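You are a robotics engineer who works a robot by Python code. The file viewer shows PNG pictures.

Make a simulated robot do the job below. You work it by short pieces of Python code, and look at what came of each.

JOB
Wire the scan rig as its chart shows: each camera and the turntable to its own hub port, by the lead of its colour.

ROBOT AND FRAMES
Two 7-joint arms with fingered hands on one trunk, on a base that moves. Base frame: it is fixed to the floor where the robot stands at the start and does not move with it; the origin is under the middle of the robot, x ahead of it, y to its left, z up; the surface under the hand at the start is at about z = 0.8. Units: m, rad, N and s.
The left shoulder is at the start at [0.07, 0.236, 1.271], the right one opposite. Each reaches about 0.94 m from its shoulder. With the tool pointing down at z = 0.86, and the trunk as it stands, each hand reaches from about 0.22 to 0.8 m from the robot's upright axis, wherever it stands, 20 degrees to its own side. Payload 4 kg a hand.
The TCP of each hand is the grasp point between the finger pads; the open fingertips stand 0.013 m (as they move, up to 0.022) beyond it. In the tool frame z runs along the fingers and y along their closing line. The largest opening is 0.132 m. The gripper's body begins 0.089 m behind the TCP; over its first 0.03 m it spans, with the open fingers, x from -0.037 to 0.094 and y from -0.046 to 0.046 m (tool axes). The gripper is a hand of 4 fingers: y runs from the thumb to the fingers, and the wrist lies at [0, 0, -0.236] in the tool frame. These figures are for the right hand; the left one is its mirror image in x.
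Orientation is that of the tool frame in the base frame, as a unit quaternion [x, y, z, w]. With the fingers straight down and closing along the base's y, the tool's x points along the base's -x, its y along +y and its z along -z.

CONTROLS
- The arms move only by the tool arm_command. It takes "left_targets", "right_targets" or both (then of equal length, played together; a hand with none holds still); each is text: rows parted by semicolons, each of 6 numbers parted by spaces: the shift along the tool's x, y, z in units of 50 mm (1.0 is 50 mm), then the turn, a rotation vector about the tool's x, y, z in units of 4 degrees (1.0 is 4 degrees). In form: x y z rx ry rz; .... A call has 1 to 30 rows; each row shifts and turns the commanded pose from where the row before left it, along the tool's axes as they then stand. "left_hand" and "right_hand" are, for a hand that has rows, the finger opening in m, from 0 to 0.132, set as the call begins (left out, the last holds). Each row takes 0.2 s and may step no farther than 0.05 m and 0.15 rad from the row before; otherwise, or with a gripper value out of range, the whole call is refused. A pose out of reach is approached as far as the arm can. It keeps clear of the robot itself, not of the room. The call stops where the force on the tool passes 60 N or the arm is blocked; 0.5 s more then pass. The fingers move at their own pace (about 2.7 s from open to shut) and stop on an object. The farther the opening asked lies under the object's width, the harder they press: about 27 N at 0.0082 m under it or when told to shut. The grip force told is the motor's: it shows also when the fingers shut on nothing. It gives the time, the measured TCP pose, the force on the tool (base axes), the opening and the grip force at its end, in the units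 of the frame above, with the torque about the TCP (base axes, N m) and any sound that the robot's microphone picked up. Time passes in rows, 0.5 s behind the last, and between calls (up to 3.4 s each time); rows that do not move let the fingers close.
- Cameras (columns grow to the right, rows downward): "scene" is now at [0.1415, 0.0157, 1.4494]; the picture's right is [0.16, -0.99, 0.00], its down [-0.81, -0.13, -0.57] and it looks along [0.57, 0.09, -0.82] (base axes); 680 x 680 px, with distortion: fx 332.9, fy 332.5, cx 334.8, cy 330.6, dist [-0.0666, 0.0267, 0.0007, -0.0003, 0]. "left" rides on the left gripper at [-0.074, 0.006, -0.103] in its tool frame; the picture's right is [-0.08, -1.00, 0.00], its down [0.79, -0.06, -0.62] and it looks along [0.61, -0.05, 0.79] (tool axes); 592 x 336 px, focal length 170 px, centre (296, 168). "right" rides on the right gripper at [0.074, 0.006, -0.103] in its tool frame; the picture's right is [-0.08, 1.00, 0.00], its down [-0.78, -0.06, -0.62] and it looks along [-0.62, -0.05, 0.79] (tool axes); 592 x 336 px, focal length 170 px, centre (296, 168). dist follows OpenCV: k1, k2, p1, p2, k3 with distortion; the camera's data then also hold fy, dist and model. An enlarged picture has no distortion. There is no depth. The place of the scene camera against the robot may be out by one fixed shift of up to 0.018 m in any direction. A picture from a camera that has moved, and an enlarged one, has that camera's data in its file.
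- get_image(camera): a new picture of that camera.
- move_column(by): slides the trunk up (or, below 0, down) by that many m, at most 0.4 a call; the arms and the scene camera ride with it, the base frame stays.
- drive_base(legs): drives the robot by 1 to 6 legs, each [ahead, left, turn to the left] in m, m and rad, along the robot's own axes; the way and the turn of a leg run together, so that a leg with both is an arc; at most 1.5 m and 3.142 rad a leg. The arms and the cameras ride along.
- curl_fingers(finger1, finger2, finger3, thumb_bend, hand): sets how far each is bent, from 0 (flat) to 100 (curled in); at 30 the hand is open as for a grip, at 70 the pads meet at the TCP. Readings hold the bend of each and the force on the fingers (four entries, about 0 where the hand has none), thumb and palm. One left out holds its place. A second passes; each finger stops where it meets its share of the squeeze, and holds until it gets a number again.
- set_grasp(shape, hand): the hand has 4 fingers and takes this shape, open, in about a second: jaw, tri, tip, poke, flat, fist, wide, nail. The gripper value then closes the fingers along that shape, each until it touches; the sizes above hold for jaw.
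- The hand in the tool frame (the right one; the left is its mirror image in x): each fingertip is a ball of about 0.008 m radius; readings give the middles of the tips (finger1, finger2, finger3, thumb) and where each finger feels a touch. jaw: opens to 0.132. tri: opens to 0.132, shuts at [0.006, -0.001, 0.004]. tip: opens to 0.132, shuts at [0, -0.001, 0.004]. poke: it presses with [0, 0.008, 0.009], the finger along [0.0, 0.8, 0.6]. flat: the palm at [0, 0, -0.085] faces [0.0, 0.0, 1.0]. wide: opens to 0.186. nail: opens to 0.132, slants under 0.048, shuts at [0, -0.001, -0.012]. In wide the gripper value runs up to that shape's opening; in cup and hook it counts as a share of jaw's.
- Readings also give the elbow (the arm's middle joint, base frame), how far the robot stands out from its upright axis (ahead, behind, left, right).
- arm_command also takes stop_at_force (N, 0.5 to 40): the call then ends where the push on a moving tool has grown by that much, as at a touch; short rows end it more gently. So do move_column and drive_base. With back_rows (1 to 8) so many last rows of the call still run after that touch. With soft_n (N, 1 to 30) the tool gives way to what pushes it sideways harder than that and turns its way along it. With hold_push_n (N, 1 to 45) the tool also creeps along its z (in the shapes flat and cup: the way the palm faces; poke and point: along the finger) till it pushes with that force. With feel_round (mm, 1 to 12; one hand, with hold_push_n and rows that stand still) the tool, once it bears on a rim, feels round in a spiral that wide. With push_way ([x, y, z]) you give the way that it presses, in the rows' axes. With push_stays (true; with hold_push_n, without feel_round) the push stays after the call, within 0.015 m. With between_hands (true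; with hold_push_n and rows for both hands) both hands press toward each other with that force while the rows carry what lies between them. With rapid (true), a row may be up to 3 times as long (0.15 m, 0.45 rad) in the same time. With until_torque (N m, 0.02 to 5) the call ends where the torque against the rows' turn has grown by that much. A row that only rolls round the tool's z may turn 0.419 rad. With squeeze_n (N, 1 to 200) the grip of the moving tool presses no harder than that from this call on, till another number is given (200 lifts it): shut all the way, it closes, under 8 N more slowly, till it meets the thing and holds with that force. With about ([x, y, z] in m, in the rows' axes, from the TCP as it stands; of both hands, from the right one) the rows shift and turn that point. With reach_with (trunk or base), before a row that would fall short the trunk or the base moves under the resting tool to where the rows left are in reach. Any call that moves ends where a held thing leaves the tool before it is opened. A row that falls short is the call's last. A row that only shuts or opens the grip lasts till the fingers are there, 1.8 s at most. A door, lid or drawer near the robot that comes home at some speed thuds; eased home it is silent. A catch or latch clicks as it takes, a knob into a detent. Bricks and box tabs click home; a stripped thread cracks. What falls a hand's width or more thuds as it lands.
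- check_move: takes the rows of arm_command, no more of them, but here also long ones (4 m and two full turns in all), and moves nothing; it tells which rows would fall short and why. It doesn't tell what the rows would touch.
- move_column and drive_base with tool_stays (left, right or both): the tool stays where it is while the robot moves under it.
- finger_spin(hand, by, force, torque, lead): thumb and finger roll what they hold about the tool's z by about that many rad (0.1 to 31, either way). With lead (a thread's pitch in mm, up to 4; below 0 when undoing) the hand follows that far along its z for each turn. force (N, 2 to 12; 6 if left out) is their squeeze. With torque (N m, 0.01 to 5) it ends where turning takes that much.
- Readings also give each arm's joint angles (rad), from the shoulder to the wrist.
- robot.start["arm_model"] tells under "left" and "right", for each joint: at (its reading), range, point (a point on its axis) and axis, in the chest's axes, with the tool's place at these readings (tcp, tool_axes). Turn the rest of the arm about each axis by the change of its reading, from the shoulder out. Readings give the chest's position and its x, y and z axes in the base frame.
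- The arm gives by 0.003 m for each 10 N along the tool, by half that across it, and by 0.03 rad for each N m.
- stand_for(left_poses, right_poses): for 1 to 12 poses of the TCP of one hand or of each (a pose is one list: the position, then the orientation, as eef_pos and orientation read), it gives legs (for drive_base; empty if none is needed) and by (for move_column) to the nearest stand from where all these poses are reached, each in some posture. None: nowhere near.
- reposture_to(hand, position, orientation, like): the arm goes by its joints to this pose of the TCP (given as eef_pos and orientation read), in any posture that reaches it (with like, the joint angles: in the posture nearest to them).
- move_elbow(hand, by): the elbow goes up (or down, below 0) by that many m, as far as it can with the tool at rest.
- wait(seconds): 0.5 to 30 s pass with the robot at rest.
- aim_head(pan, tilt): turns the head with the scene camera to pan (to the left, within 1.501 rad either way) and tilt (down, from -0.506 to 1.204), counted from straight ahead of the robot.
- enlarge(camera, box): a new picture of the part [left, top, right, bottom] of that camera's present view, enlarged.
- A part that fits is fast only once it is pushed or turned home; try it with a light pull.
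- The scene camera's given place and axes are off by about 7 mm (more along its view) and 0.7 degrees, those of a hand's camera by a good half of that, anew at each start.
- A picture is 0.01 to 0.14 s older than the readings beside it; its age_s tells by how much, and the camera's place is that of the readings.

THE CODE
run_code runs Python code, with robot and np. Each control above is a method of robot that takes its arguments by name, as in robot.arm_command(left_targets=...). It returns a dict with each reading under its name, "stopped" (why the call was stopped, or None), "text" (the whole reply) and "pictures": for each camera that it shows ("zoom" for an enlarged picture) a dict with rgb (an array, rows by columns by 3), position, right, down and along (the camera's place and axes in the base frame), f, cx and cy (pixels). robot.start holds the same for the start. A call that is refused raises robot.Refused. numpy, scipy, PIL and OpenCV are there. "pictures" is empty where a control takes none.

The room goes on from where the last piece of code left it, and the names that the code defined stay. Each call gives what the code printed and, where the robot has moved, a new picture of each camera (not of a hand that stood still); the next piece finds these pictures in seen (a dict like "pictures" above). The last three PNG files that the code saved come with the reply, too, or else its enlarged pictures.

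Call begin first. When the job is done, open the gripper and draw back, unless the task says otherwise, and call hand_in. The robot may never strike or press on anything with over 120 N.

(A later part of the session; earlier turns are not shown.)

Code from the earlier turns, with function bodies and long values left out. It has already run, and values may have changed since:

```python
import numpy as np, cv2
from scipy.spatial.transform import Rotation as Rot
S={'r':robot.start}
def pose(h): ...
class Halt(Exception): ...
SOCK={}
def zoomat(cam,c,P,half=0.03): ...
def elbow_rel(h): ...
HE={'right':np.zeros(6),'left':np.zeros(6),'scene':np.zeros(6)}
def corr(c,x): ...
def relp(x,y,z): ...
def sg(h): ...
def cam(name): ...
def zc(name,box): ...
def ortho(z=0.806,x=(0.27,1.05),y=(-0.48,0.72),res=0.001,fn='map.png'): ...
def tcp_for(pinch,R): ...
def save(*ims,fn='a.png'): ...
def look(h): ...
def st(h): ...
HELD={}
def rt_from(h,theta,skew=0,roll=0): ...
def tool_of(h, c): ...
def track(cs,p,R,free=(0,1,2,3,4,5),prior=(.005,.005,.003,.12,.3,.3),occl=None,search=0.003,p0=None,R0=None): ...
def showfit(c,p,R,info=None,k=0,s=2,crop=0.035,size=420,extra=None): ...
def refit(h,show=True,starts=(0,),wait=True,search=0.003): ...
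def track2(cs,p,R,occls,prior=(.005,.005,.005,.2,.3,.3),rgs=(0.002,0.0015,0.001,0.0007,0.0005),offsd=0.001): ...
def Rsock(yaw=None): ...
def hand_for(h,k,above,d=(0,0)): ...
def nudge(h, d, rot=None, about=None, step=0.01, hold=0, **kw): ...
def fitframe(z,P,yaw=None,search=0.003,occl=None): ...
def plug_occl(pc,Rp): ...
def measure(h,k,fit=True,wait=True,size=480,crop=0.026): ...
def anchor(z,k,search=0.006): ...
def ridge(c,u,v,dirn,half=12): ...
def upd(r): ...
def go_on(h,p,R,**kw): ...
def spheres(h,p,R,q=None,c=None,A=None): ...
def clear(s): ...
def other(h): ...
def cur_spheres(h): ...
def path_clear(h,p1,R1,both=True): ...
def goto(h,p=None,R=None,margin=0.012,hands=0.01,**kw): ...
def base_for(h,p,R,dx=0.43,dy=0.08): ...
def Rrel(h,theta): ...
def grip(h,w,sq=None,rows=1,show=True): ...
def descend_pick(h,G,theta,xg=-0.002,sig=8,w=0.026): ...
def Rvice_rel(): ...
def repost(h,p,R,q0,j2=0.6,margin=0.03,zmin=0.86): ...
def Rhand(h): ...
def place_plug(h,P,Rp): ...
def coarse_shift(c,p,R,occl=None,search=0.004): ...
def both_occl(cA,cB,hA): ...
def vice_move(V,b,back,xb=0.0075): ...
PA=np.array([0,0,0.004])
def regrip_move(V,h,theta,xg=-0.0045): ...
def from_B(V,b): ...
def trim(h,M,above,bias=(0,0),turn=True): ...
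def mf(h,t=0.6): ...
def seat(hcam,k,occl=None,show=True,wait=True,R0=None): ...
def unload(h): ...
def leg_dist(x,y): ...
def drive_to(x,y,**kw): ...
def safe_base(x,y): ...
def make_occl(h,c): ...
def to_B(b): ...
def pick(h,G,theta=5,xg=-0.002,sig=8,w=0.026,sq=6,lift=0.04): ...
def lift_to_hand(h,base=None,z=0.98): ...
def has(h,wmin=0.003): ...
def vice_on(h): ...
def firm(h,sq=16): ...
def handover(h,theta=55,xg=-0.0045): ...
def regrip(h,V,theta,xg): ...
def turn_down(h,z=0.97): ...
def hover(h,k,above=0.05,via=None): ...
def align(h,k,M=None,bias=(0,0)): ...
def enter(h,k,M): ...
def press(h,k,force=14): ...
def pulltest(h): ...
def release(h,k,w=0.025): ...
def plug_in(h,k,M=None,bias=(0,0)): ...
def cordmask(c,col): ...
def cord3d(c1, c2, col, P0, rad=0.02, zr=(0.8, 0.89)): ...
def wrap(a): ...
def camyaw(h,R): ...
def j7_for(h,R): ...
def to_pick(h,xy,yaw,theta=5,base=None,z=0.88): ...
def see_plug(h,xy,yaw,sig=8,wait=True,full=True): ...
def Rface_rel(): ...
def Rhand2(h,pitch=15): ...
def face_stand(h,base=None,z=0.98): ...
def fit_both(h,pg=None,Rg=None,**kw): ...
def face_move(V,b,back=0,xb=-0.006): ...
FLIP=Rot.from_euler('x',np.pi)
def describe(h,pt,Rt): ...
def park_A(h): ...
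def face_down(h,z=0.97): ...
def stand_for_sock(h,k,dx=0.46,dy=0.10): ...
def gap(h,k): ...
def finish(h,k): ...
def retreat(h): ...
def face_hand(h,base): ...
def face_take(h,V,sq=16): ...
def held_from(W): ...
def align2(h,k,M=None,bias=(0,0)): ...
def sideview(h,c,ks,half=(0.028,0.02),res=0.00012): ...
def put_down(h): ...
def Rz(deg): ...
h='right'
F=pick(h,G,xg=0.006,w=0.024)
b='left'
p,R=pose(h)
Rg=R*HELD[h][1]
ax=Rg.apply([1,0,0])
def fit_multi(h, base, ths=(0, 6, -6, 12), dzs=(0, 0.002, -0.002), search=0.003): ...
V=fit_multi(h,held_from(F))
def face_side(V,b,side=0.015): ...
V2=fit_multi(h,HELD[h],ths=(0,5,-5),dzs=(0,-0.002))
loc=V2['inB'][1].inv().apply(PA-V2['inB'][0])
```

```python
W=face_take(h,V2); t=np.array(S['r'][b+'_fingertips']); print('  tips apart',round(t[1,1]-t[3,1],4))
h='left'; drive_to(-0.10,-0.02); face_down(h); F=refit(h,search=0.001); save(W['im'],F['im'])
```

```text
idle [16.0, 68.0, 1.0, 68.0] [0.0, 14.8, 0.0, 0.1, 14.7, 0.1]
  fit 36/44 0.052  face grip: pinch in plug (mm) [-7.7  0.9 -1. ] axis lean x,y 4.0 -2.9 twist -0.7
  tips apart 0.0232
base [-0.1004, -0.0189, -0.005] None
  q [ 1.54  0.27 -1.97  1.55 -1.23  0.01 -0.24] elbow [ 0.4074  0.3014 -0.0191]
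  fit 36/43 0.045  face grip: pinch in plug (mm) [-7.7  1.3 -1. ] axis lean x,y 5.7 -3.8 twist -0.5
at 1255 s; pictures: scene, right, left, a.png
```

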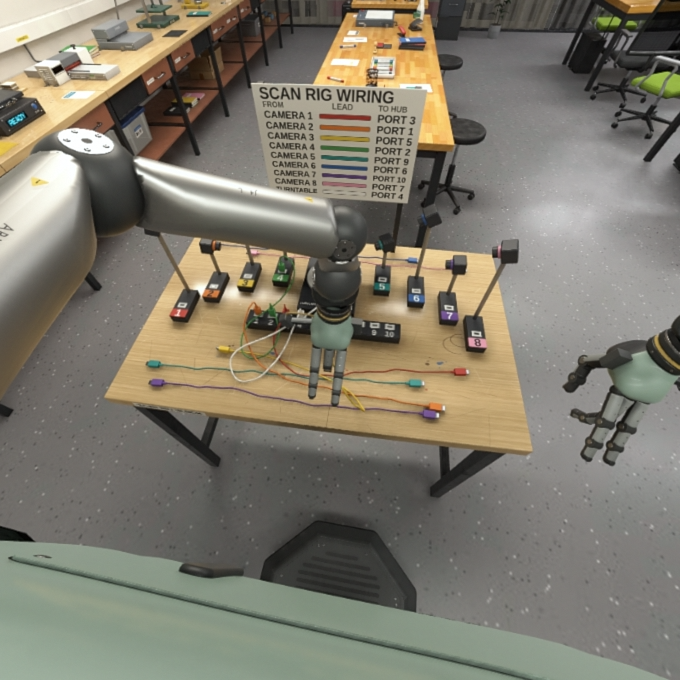

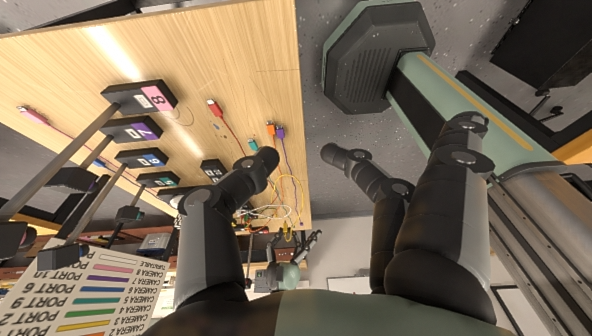

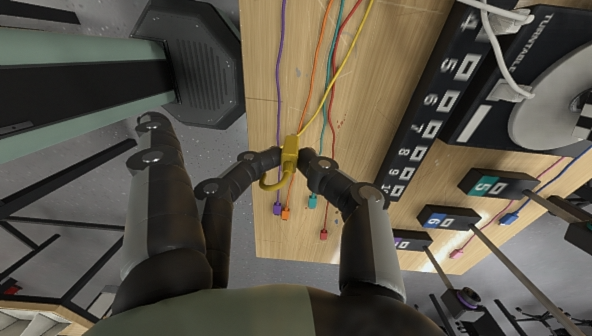

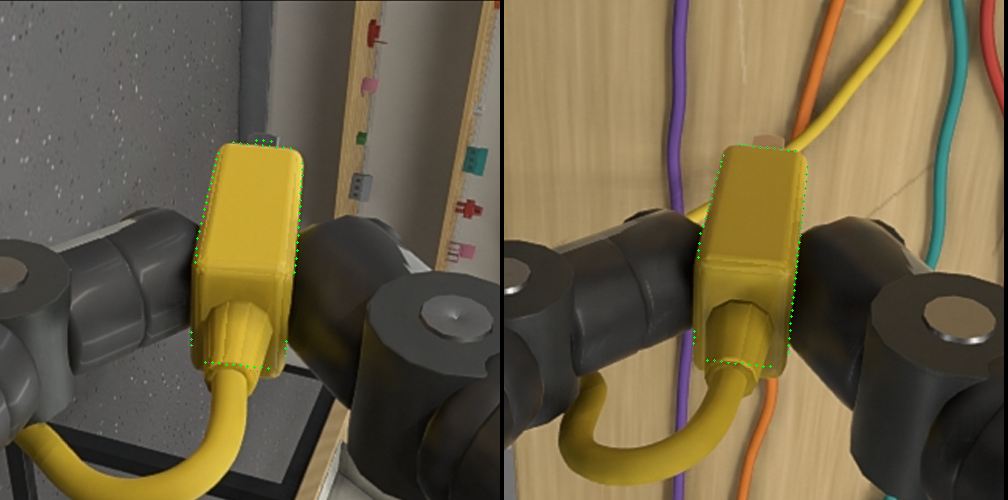

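```python
HELD[h]=held_from(W); k='p5'; print(stand_for_sock(h,k)); drive_to(*stand_for_sock(h,k))
def hover2(h,k,above=0.02,d=(0,0)):
    goto(h,*hand_for(h,k,0.075,d),step=0.02,margin=0.004); goto(h,*hand_for(h,k,above,d),step=0.015,margin=0.002)
    print('  q',np.round(S['r'][h+'_joint angles'],2),'elbow',elbow_rel(h))
    M=measure(h,k,fit=False); c=M['c']; z=corr(zoomat(h,c,SOCK[k]+[0,0,above*0.6],0.06),HE[h]); save(z['rgb'][::-1,::-1],M['im']); return M
M=hover2(h,k,0.02,(0,-0.01))
```

```text
(np.float64(0.09), np.float64(-0.01))
base [0.0892, -0.0086, 0.003] None
  q [ 1.38  0.3  -2.07  1.33 -1.07 -0.04 -0.47] elbow [ 0.3942  0.312  -0.0762]
  tip-slot mm [ 1.3 -9.2 19.6] turn needed [-0.4 -0.   0.2] | frame {'n': [10, 11, 0, 18], 'med': 0.01} [-0.   0.8 -0.7] F [-0.3, -0.05, -0.24]
at 1261 s; pictures: scene, right, left, a.png
```

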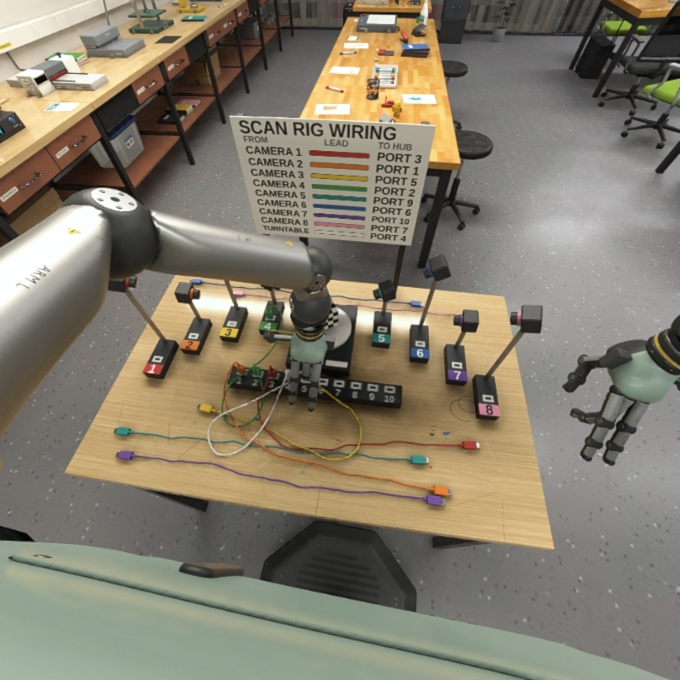

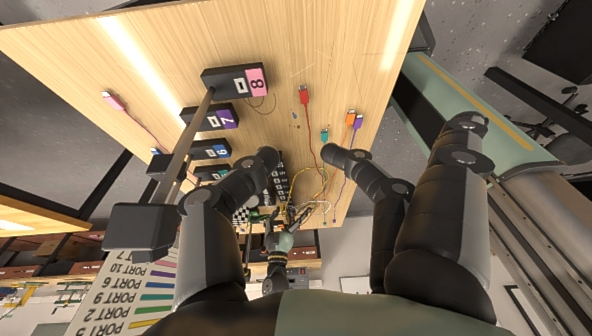

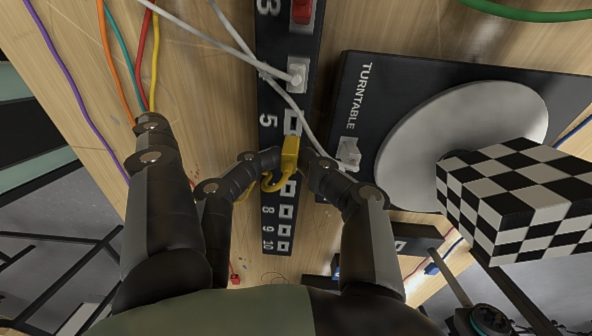

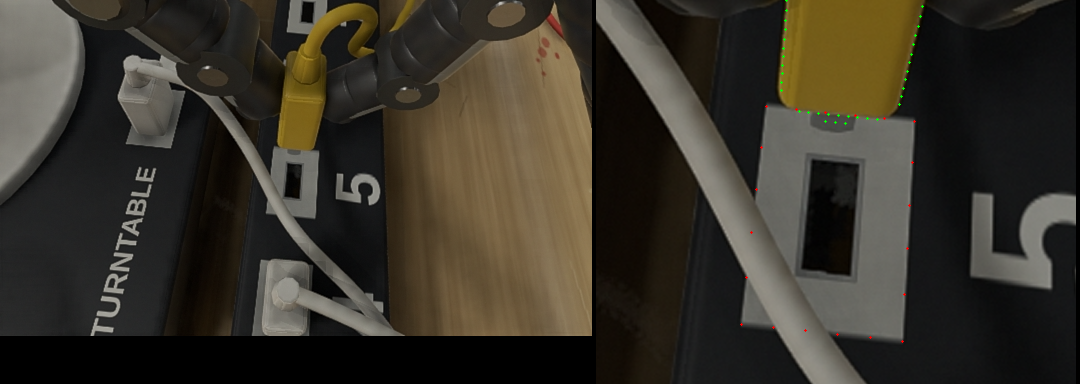

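```python
e=M['e']; nudge(h,[-e[0],0,0.006-e[2]],step=0.005); nudge(h,[0,-e[1]-0.0005,0],step=0.004); M=measure(h,k,fit=False); i0=M['im']
trim(h,M,0.0025,(0,-0.0005)); M=measure(h,k,fit=False,crop=0.016); save(i0,M['im'])
```

```text
tip-slot mm [-1.6 -0.5  6.9] turn needed [-0.5  0.   0.3] | frame {'n': [11, 12, 0, 10], 'med': 0.01} [-1.8 -0.  -1.9] F [0.0, -0.01, -0.12]
  tip-slot mm [-0.  -0.1  2.4] turn needed [-0.   0.  -0.2] | frame {'n': [13, 13, 0, 17], 'med': 0.011} [-0.4  0.  -0.6] F [-0.17, -0.2, -0.03]
at 1265 s; pictures: scene, left, a.png
```

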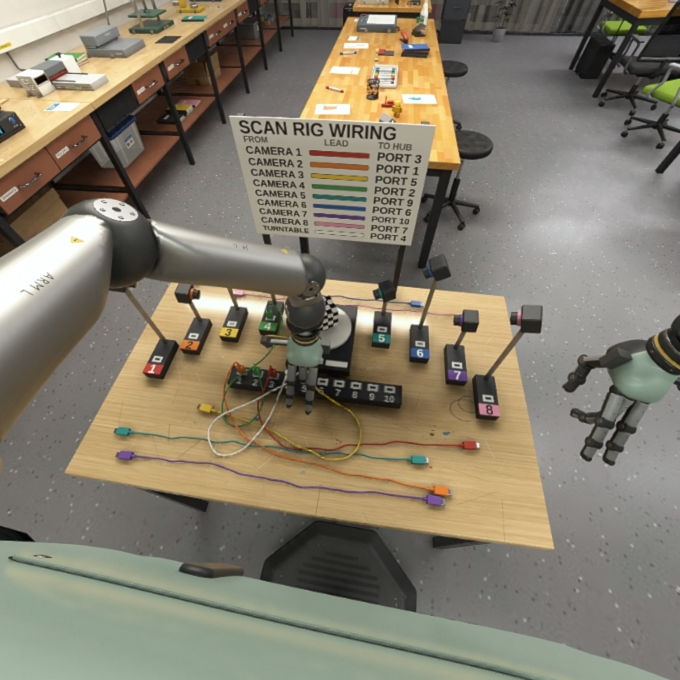

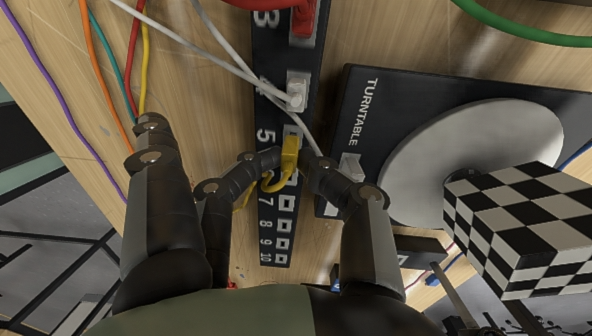

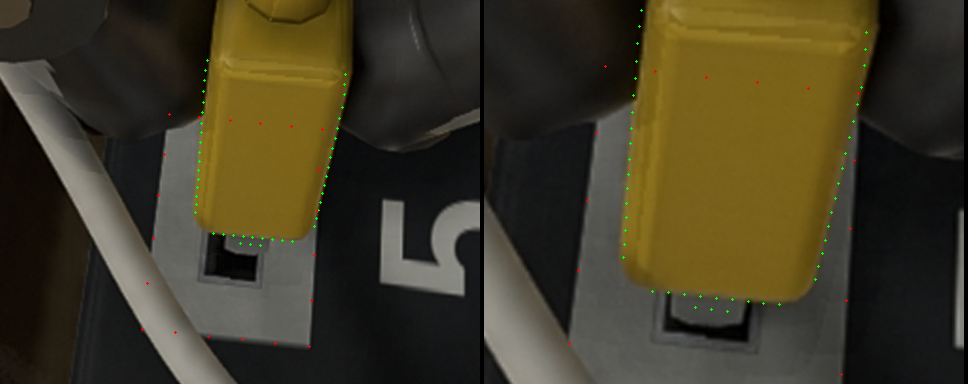

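```python
nudge(h,[0.0001,-0.0006,0],step=0.002); r=nudge(h,[0,0,-0.010],step=0.001,stop_at_force=4); M2=measure(h,k,fit=False,crop=0.016); save(M2['im'])
```

```text
tip-slot mm [ 0.  -1.4 -2.6] turn needed [-0.1 -0.1 -0.2] | frame {'n': [14, 12, 0, 17], 'med': 0.012} [-1.1 -0.9 -0.9] F [-0.25, 0.42, 0.56]
at 1268 s; pictures: scene, left, a.png
```

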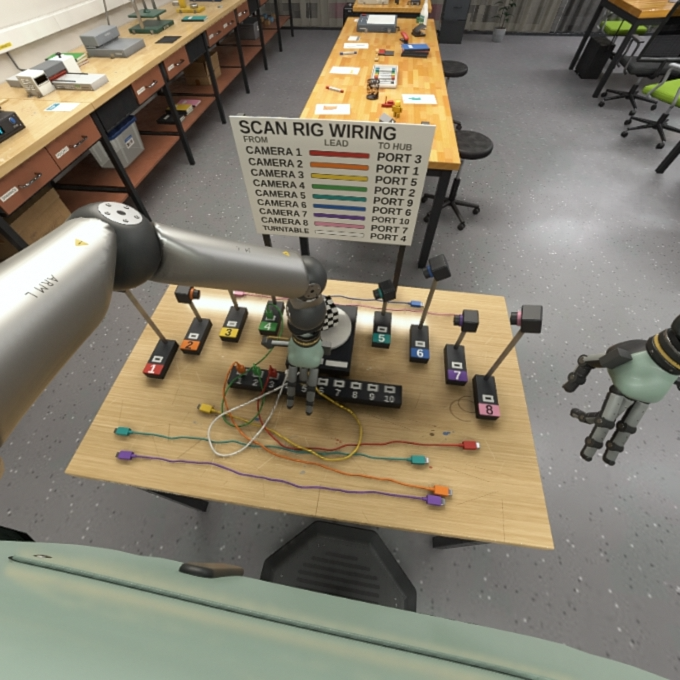

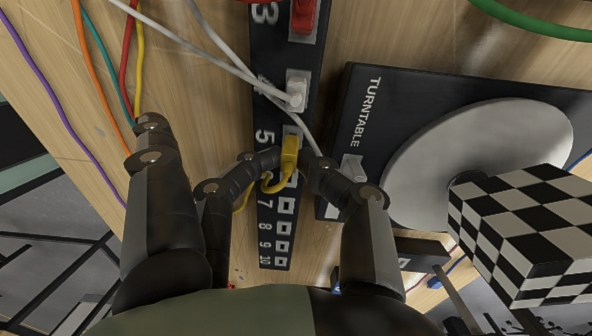

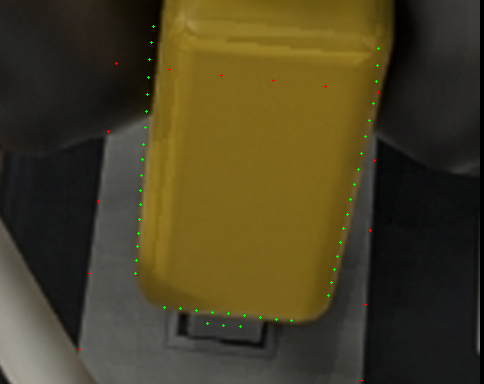

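```python
r=nudge(h,[0,0,-0.004],step=0.001,stop_at_force=7); nudge(h,[0,0.0011,0],step=0.002); finish(h,k)
```

```text
tip-slot mm [ 1.4 -0.6 -9.9] turn needed [-0.   0.  -0.2] | frame {'n': [16, 11, 0, 13], 'med': 0.009} [ 0.2 -0.1 -1. ] F [-1.16, 1.14, 13.04]
  pull [ 1.16  0.53 -2.21]
  tip-slot mm [ 0.4 -0.7 -9.8] turn needed [-0.1  0.1 -0.2] | frame {'n': [16, 11, 0, 14], 'med': 0.009} [ 1.5 -0.7  0.5] F [1.65, 2.41, 11.71]
at 1293 s; pictures: scene, left, a.png
```

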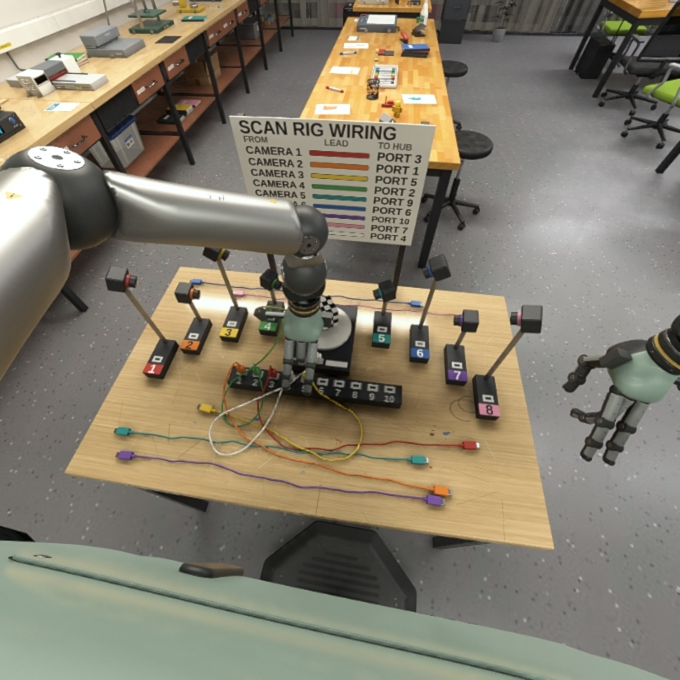

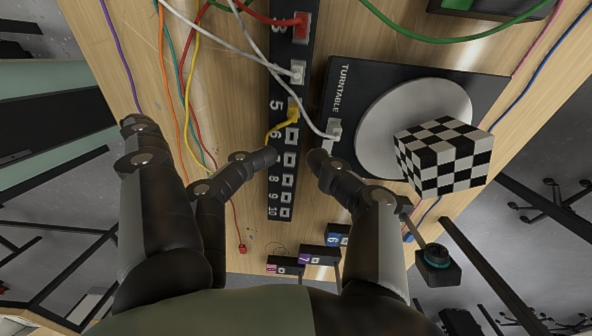

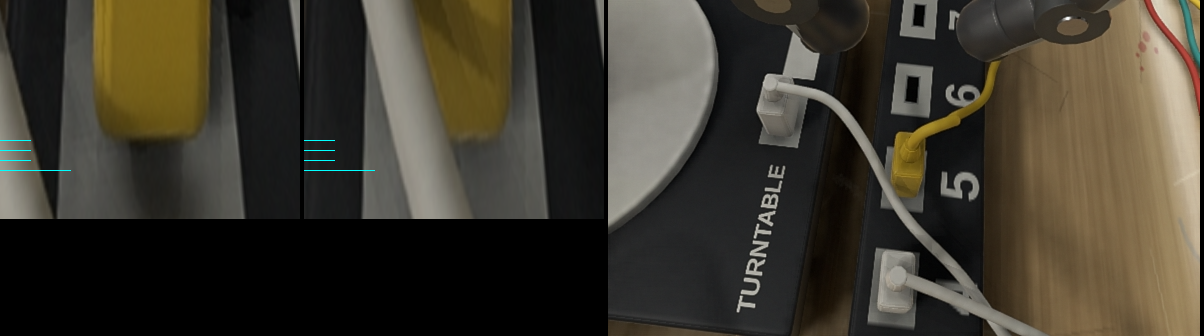

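```python
Rt=Rface_rel().inv()*FLIP; HELD[h]=(PA-Rt.apply([-0.007,0,0]),Rt); grip(h,0.026,show=False)
goto(h,*hand_for(h,k,0.03,d=(0,0.004)),step=0.015,margin=0.0); goto(h,*hand_for(h,k,-0.008,d=(0,0.004)),step=0.008,margin=0.0); goto(h,*hand_for(h,k,-0.008,d=(0,0.0)),step=0.004,margin=0.0)
def seated(h,k):
    c=look(h); z=corr(zoomat(h,c,SOCK[k]+[0,0,0.015],0.034),HE[h])
    P,inf=fitframe(z,SOCK[k],occl=plug_occl(SOCK[k]+[0,0,0.0155],Rsock())); p_,R_,info=track([z],P+[0,0,0.0158],Rsock(),search=0.002,occl=make_occl(h,c))
    tp,tR=tool_of(h,c); d=tp+tR.apply(PA)-P; print('  pinch - socket',(d*1000).round(1),'plug',((p_-P)*1000).round(1),np.degrees((R_*Rsock().inv()).as_rotvec()).round(1),info['inl'],info['tot'],S['r'][h+'_mean force'])
    return z['rgb'][::-1,::-1],d
im,d=seated(h,k); save(im)
```

```text
pinch - socket [-0.3  0.7 22.7] plug [-0.2 -0.7 16.5] [ 0.8 -0.6  0.9] 52 68 [0.29, 0.48, -0.11]
at 1297 s; pictures: scene, left, a.png
```

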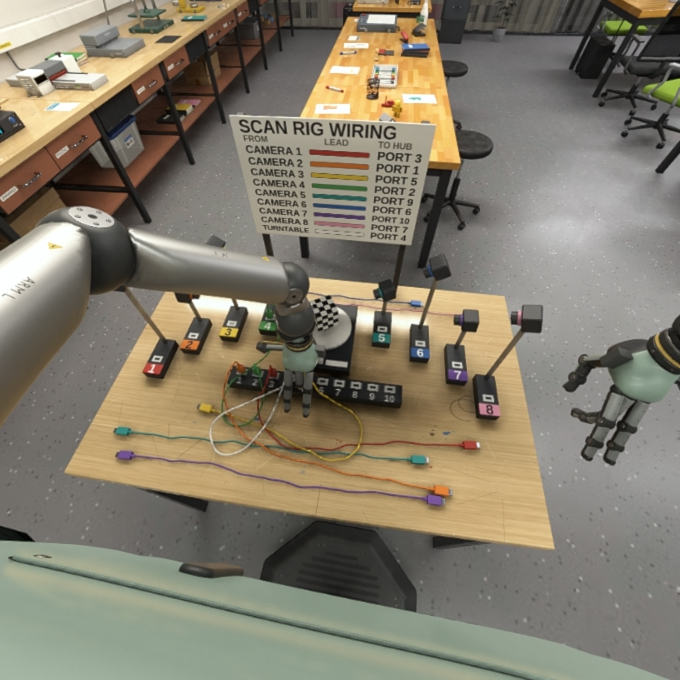

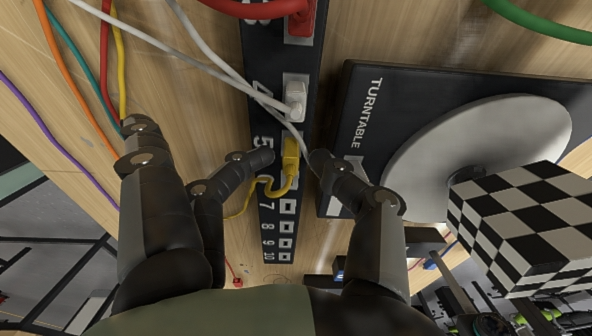

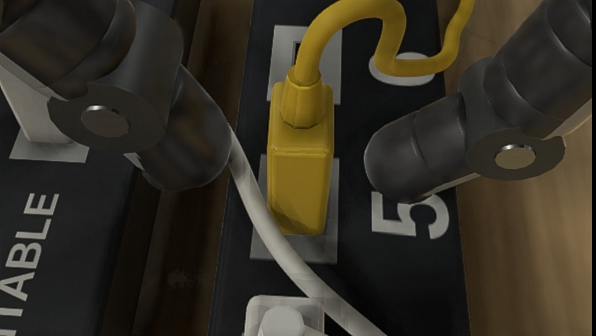

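```python
goto(h,*hand_for(h,k,0.03,d=(0,0.0)),step=0.01,margin=0.0); grip(h,0.019,rows=2,show=False)
goto(h,*hand_for(h,k,0.022,d=(0,-0.007)),step=0.01,margin=0.0); goto(h,*hand_for(h,k,0.0,d=(0,-0.007)),step=0.006,margin=0.0); goto(h,*hand_for(h,k,-0.003,d=(0,-0.001)),step=0.004,margin=0.0); goto(h,*hand_for(h,k,-0.008,d=(0,-0.001)),step=0.004,margin=0.0)
im,d=seated(h,k); save(im)
```

```text
pinch - socket [ 0.6 -0.1 22.6] plug [-0.1 -0.6 16.8] [ 0.8 -0.5  1.3] 56 68 [-0.05, -0.41, -0.24]
at 1304 s; pictures: scene, left, a.png
```

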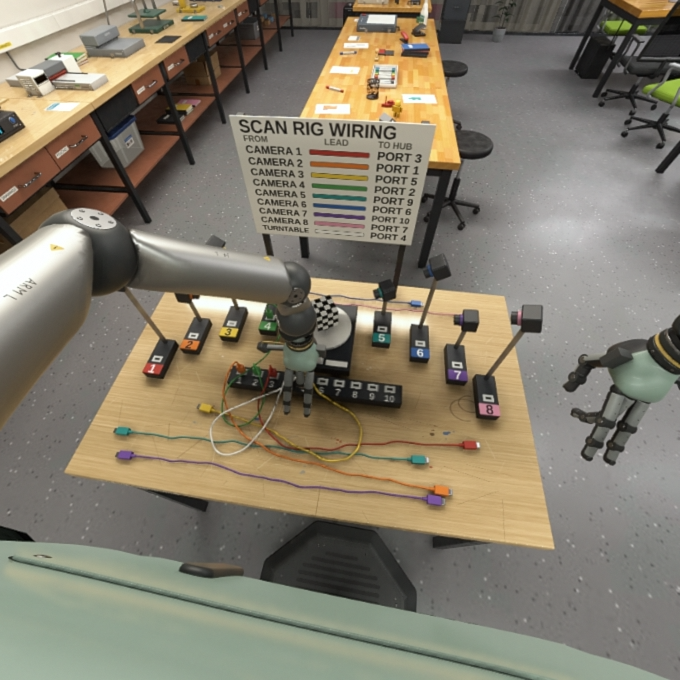

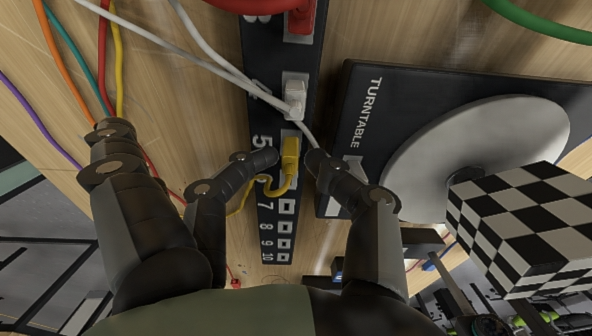

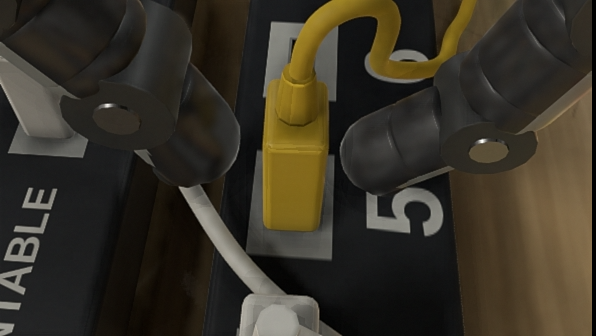

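```python
def gapmm(im):
    lab=cv2.cvtColor(im,cv2.COLOR_RGB2LAB).astype(float); ch=np.hypot(lab[...,1]-128,lab[...,2]-128); pr=np.median(ch[:,125:175],axis=1)
    top=np.median(pr[60:100]); bot=np.median(pr[195:210]); i=100+np.argmax(pr[100:]<(top+bot)/2); return (170-i)/10
def push_to(h,force):
    r=nudge(h,[0,0,-0.014],step=0.001,stop_at_force=force); f=mf(h,0.5)
    if f[2]<force-2: nudge(h,[0,0,-min(0.006,(force-f[2])*0.00055)],step=0.001); f=mf(h,0.5)
    return f
def square(h,k,tol=0.9):
    ims=[]; ey=np.array([0,1.,0])*sg(h)   # toward the hand's camera in the face grip
    f=push_to(h,12); g=gap(h,k); ims.append(g); gm=gapmm(g); print('  gap',gm,'F',f)
    for i in range(3):
        if gm<tol: break
        nudge(h,[0,0,(f[2]-4)*0.0005],step=0.002); nudge(h,ey*min(0.0015,0.0005+0.0004*gm),step=0.002); f=push_to(h,12); g=gap(h,k); ims.append(g); gm=gapmm(g); print('  gap',gm,'F',f)
    return gm,ims
nudge(h,[-0.0005,-0.0005,0],step=0.002)
grip(h,0.0,sq=8,rows=4,show=False); grip(h,0.0,sq=12,rows=3,show=False); grip(h,0.0,sq=16,rows=4); upd(robot.curl_fingers(finger1=0,finger3=0,hand=h))
g0=gap(h,k); print(gapmm(g0)); nudge(h,[0,0.0012,-0.001],step=0.001); gm,ims=square(h,k); save(g0,*ims)
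```

```text
grip left t 1308.1 w 0.008 g 16.0 tips [0.0002, 0.0108, 0.0047] [0.0004, -0.0122, 0.0029] ff [0.0, 14.6, 0.1, 0.0, 13.8, 0.0] F [-0.2, 0.1, 0.2]
2.8
  gap 1.0 F [-1.    0.6  14.22]
  gap 0.9 F [-0.97 -0.67 11.24]
  gap 0.9 F [-0.62 -1.71 13.64]
  gap 0.7 F [-1.3  -2.22 13.91]
at 1331 s; pictures: scene, left, a.png
```

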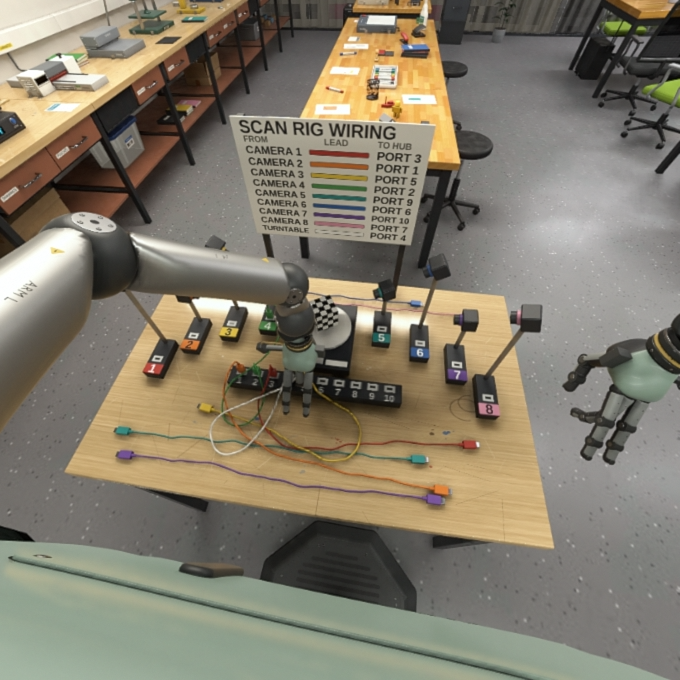

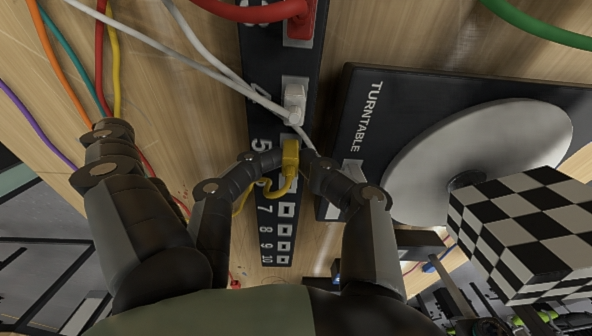

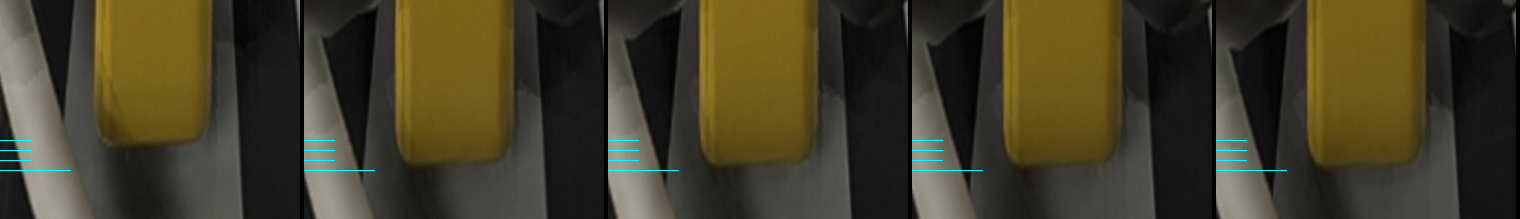

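```python
i2,i3=release(h,k,0.020); print(gapmm(i2)); save(i2,i3)
retreat('left'); drive_to(-0.04,0.20); goto('left',relp(0.45,0.36,1.05))
o=ortho(x=(0.28,0.85),y=(-0.45,0.66))
```

```text
0.5
base [-0.039, 0.1977, 0.002] None
at 1345 s; pictures: scene, right, left, a.png, map.png
```

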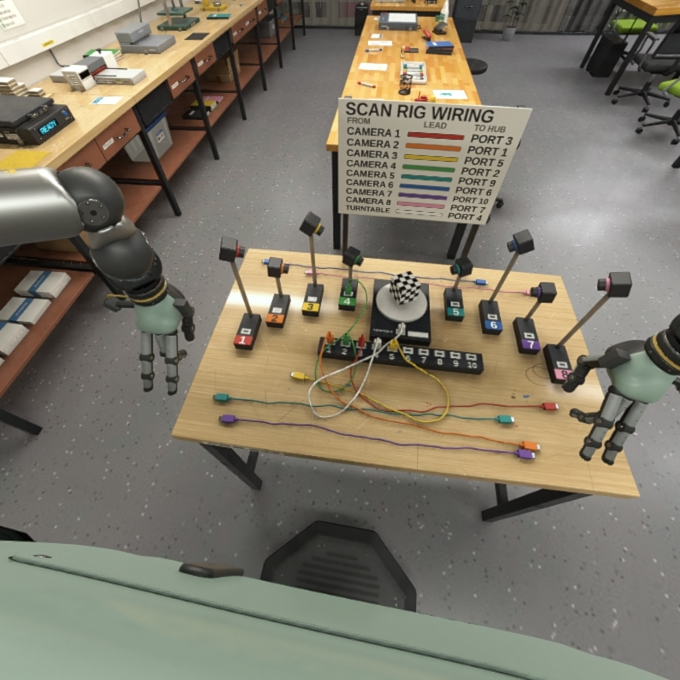

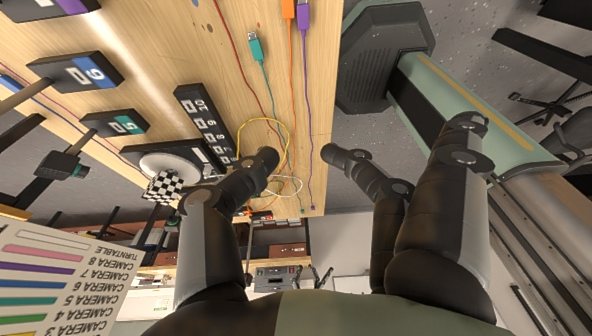

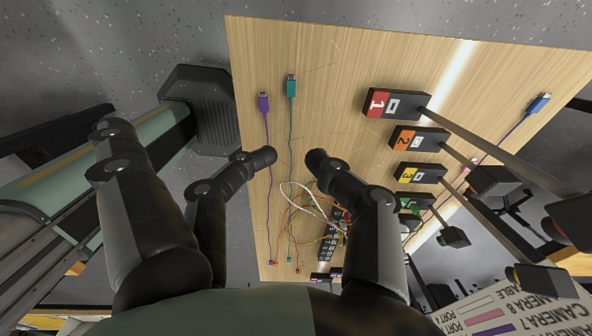

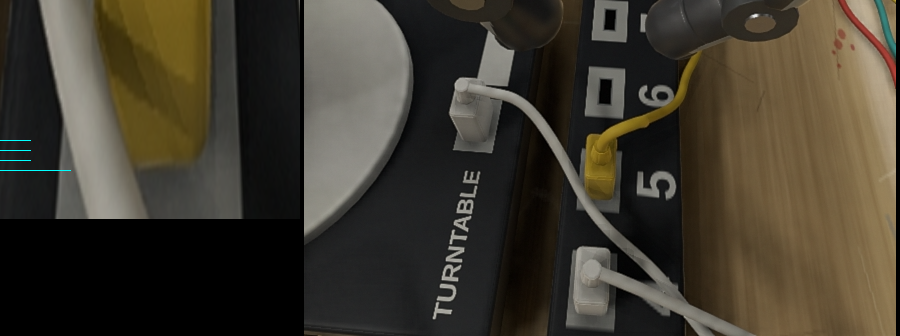

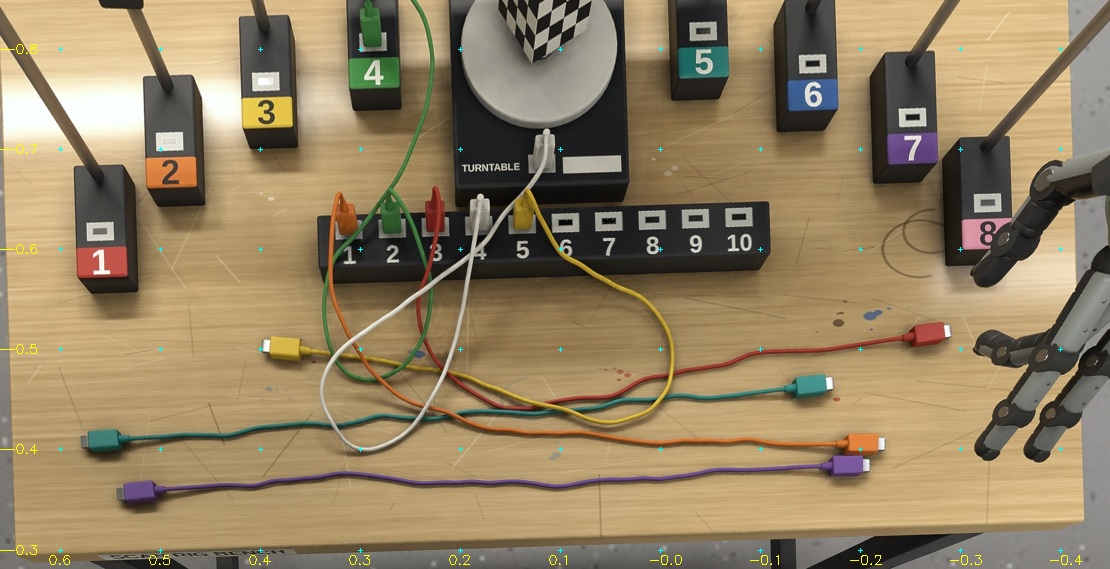

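```python
to_B('right'); h='left'; to_pick(h,(0.501,0.376),np.radians(87)); G=see_plug(h,(0.501,0.374),np.radians(87),full=False); save(G['im'])
```

```text
base [0.0112, 0.2212, -0.004] None
  q [ 1.45  0.36 -2.17  1.55 -1.   -0.14 -0.43] elbow [ 0.3958  0.3384 -0.0575]
  plug [0.5009 0.3745 0.8052] yaw 84.4 fit 82/101 0.031
at 1357 s; pictures: scene, right, left, a.png
```

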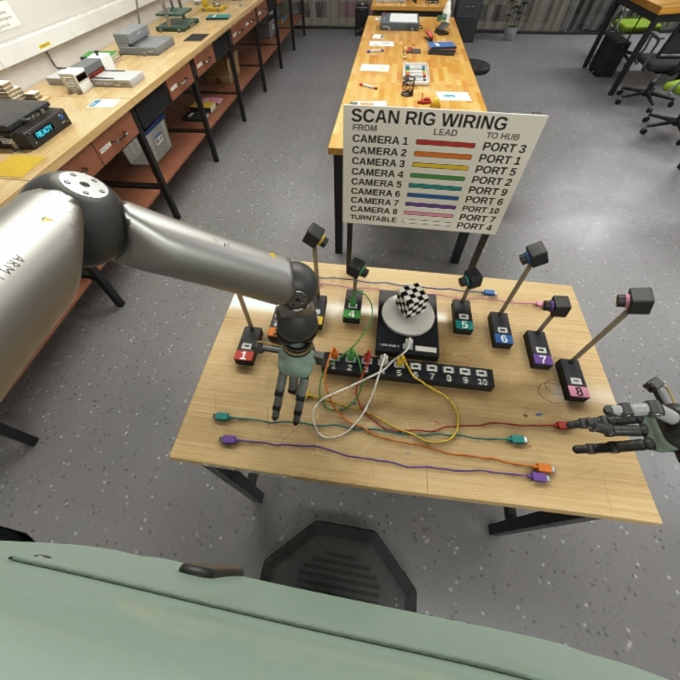

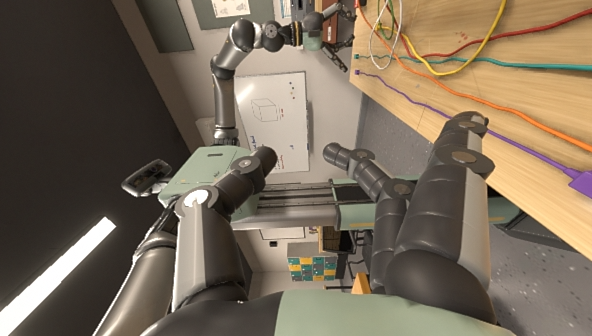

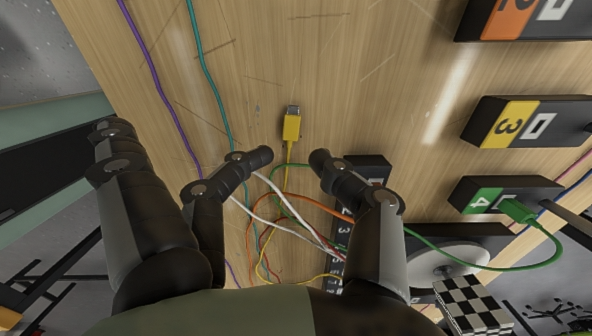

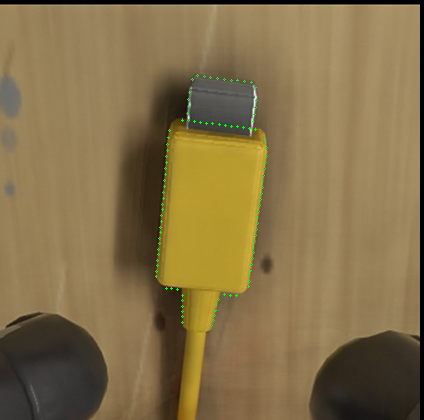

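```python
F=pick(h,G,xg=-0.003,lift=0.025); HP=held_from(F)
goto(h,*place_plug(h,[0.475,0.47,0.845],Rz(88)),step=0.01); drive_to(-0.03,0.31); st(h)
a=zc('scene',[270,310,520,470])['rgb']; save(a,fn='b.png')
```

```text
plug [0.5003 0.373  0.8052] yaw 84.2 fit 78/101 0.038
  touch True [-0.22  0.26  0.81] [None, [0.0048, 0.0215, 0.0153], None, None]
  plug [0.501  0.3738 0.8052] yaw 84.3 fit 76/99 0.039
  in tool [-0.0024  0.0002  0.0097] theta 5.2 skew 0.3 roll -0.0 tips (mm) [[-3.6, 21.0, 3.9], [-2.3, -22.5, 6.6]]
  grip left t 1365.5 w 0.0129 g 6.3 tips [-0.0004, 0.0141, 0.0057] [0.0001, -0.0171, 0.0046] ff [0.1, 5.8, 0.1, 0.1, 5.9, 0.0] F [1.0, 0.2, 0.7]
  fit 54/73 0.047  in tool [-0.0024 -0.0004  0.0106] theta 1.5 skew 0.7 roll -0.3 tips (mm) [[-1.9, 14.5, 4.8], [-2.8, -16.7, 6.0]]
base [-0.0301, 0.3134, 0.004] None
  pinch [0.4305 0.5582 0.8495] tips [-0.0002, 0.0143, 0.006] [0.0011, -0.0163, 0.0025] ff [0.0, 5.7, 0.1, 0.1, 5.7, 0.1] F [-0.6, -0.9, 0.0] touch [None, [0.0003, 0.0085, 0.007], None, [0.0003, -0.0082, 0.0039]]
at 1373 s; pictures: scene, right, left, a.png, b.png
```

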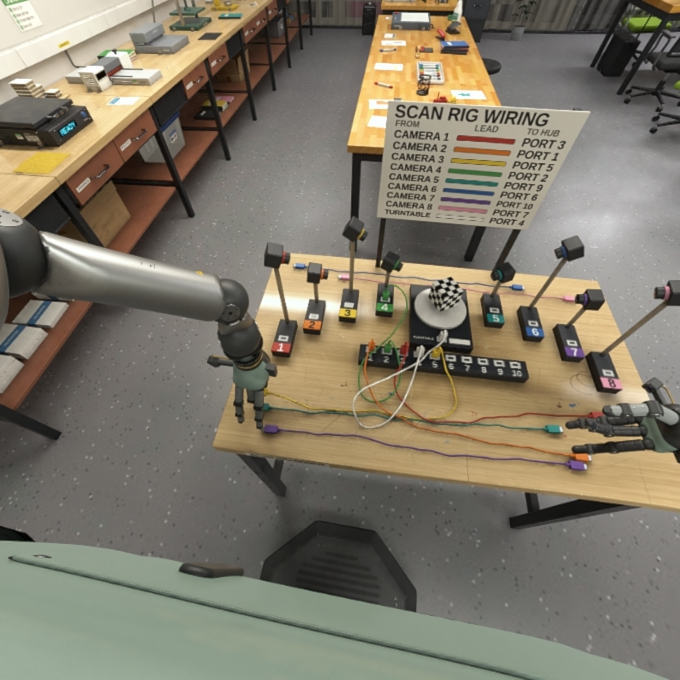

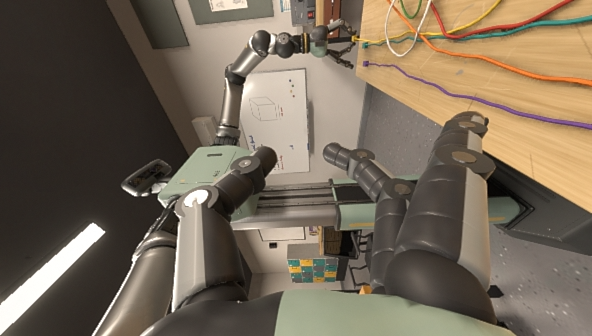

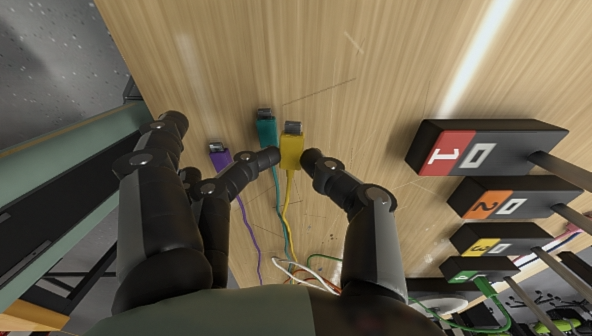

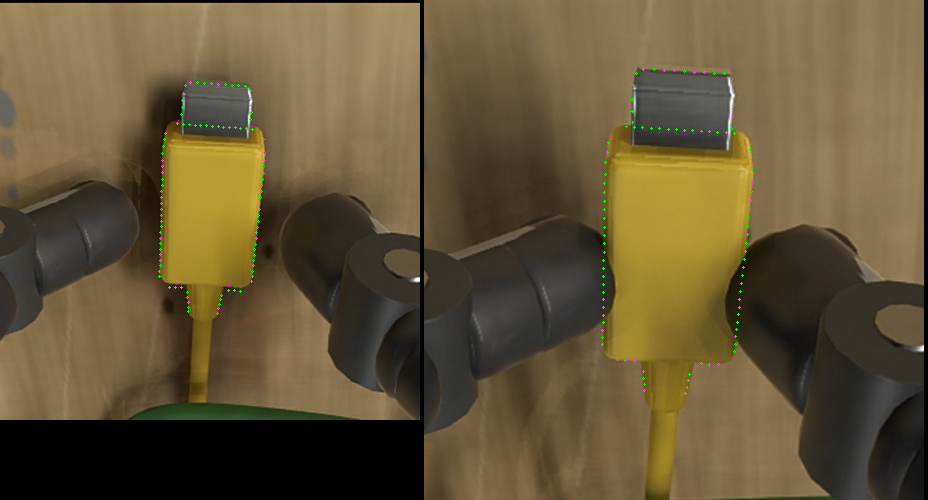

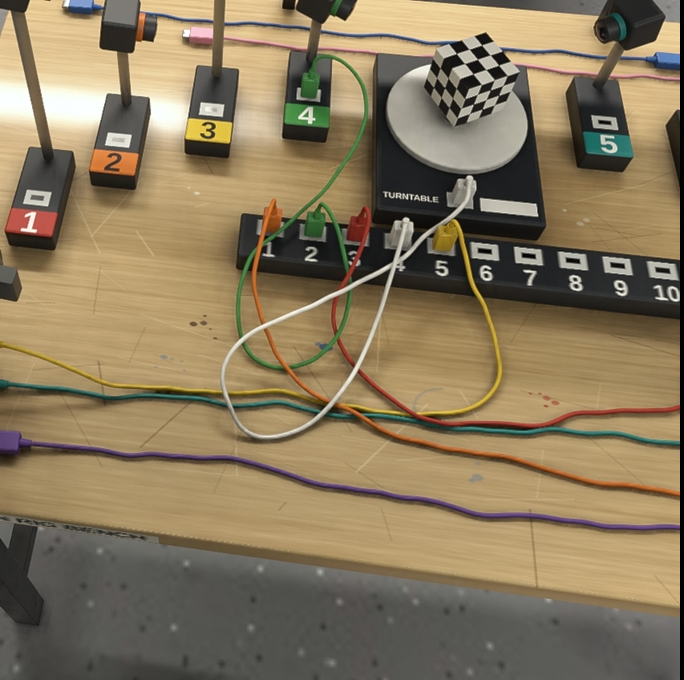

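```python
goto(h,*place_plug(h,[0.43,0.48,0.96],Rz(90)),step=0.015); drive_to(-0.09,0.33)
goto(h,*place_plug(h,relp(0.47,0.06,0.97),Rz(180)),step=0.02,astep=0.08)
goto(h,*place_plug(h,relp(0.48,0.0,0.98),Rz(270)),step=0.02,astep=0.08)
F=refit(h,search=0.002); print(np.round(S['r'][h+'_joint angles'],2),elbow_rel(h))
def vice_on(h,prior=None):
    b=other(h); pt,Rt=HELD[h] if prior is None else prior; p,R=pose(h); pg,Rg=p+R.apply(pt),R*Rt; RB=Rg*Rvice_rel()
    grip(b,0.034,show=False)
    if np.linalg.norm(pose(b)[0]-pg)>0.13: goto(b,tcp_for(pg+Rg.apply([0.11,0,0]),RB),RB,hands=0.005)
    goto(b,tcp_for(pg+Rg.apply([0.062,0,0]),RB),RB,hands=-0.01,step=0.02)
    V=fit_multi(h,(pt,Rt),ths=(0,7,-7),dzs=(0,-0.002,0.002)); save(*V['ims'],fn='b.png')
    if V['info']['inl']<80: raise Halt('poor two-view fit')
    HELD[h]=V['inA']
    vice_move(V,b,0.0)
    grip(b,0.0,sq=8,rows=4,show=False); grip(b,0.0,sq=8,rows=1,show=False)
    if not has(b): st(b); raise Halt('holder has not got it')
    grip(h,0.030,rows=3,show=False)
    return V
for th in (45,50,55):
    Rt=rt_from(h,th); keep=HELD[h]; HELD[h]=(PA-Rt.apply([-0.0045,0,0]),Rt); print(th,[clear(spheres(h,*hand_for(h,'c3',ab)))[:3] for ab in (0.05,0,-0.01)]); p,R=hand_for(h,'c3',-0.011); s=spheres(h,p,R); print(s[[8,11,17]].round(3)); HELD[h]=keep
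```

```text
base [-0.0908, 0.3268, -0.005] None
  fit 52/73 0.037  in tool [-0.0025 -0.0006  0.0104] theta -1.2 skew 0.5 roll 1.6 tips (mm) [[-1.8, 15.3, 5.8], [-2.1, -16.5, 7.3]]
[ 1.4   0.21 -1.75  1.57 -1.33 -0.15  2.9 ] [ 0.4067  0.2816 -0.0596]
45 [(np.float64(0.0019270731836313962), 'head2', np.int64(6)), (np.float64(0.025402692247580592), 'head2', np.int64(6)), (np.float64(0.032898682417207524), 'head2', np.int64(6))]
[[0.726 0.287 0.841 0.011]
 [0.758 0.288 0.873 0.011]
 [0.617 0.379 0.871 0.022]]
50 [(np.float64(-0.00031420516185408365), 'head2', np.int64(6)), (np.float64(0.022129233238778058), 'head2', np.int64(6)), (np.float64(0.02960813431927487), 'head2', np.int64(6))]
[[0.725 0.287 0.843 0.011]
 [0.76  0.288 0.873 0.011]
 [0.62  0.379 0.882 0.022]]
55 [(np.float64(-0.002500133993186368), 'head2', np.int64(6)), (np.float64(0.01899496546983235), 'head2', np.int64(6)), (np.float64(0.025088737299749843), 'head2', np.int64(7))]
[[0.725 0.287 0.845 0.011]
 [0.763 0.288 0.872 0.011]
 [0.623 0.379 0.894 0.022]]
at 1390 s; pictures: scene, right, left, a.png
```

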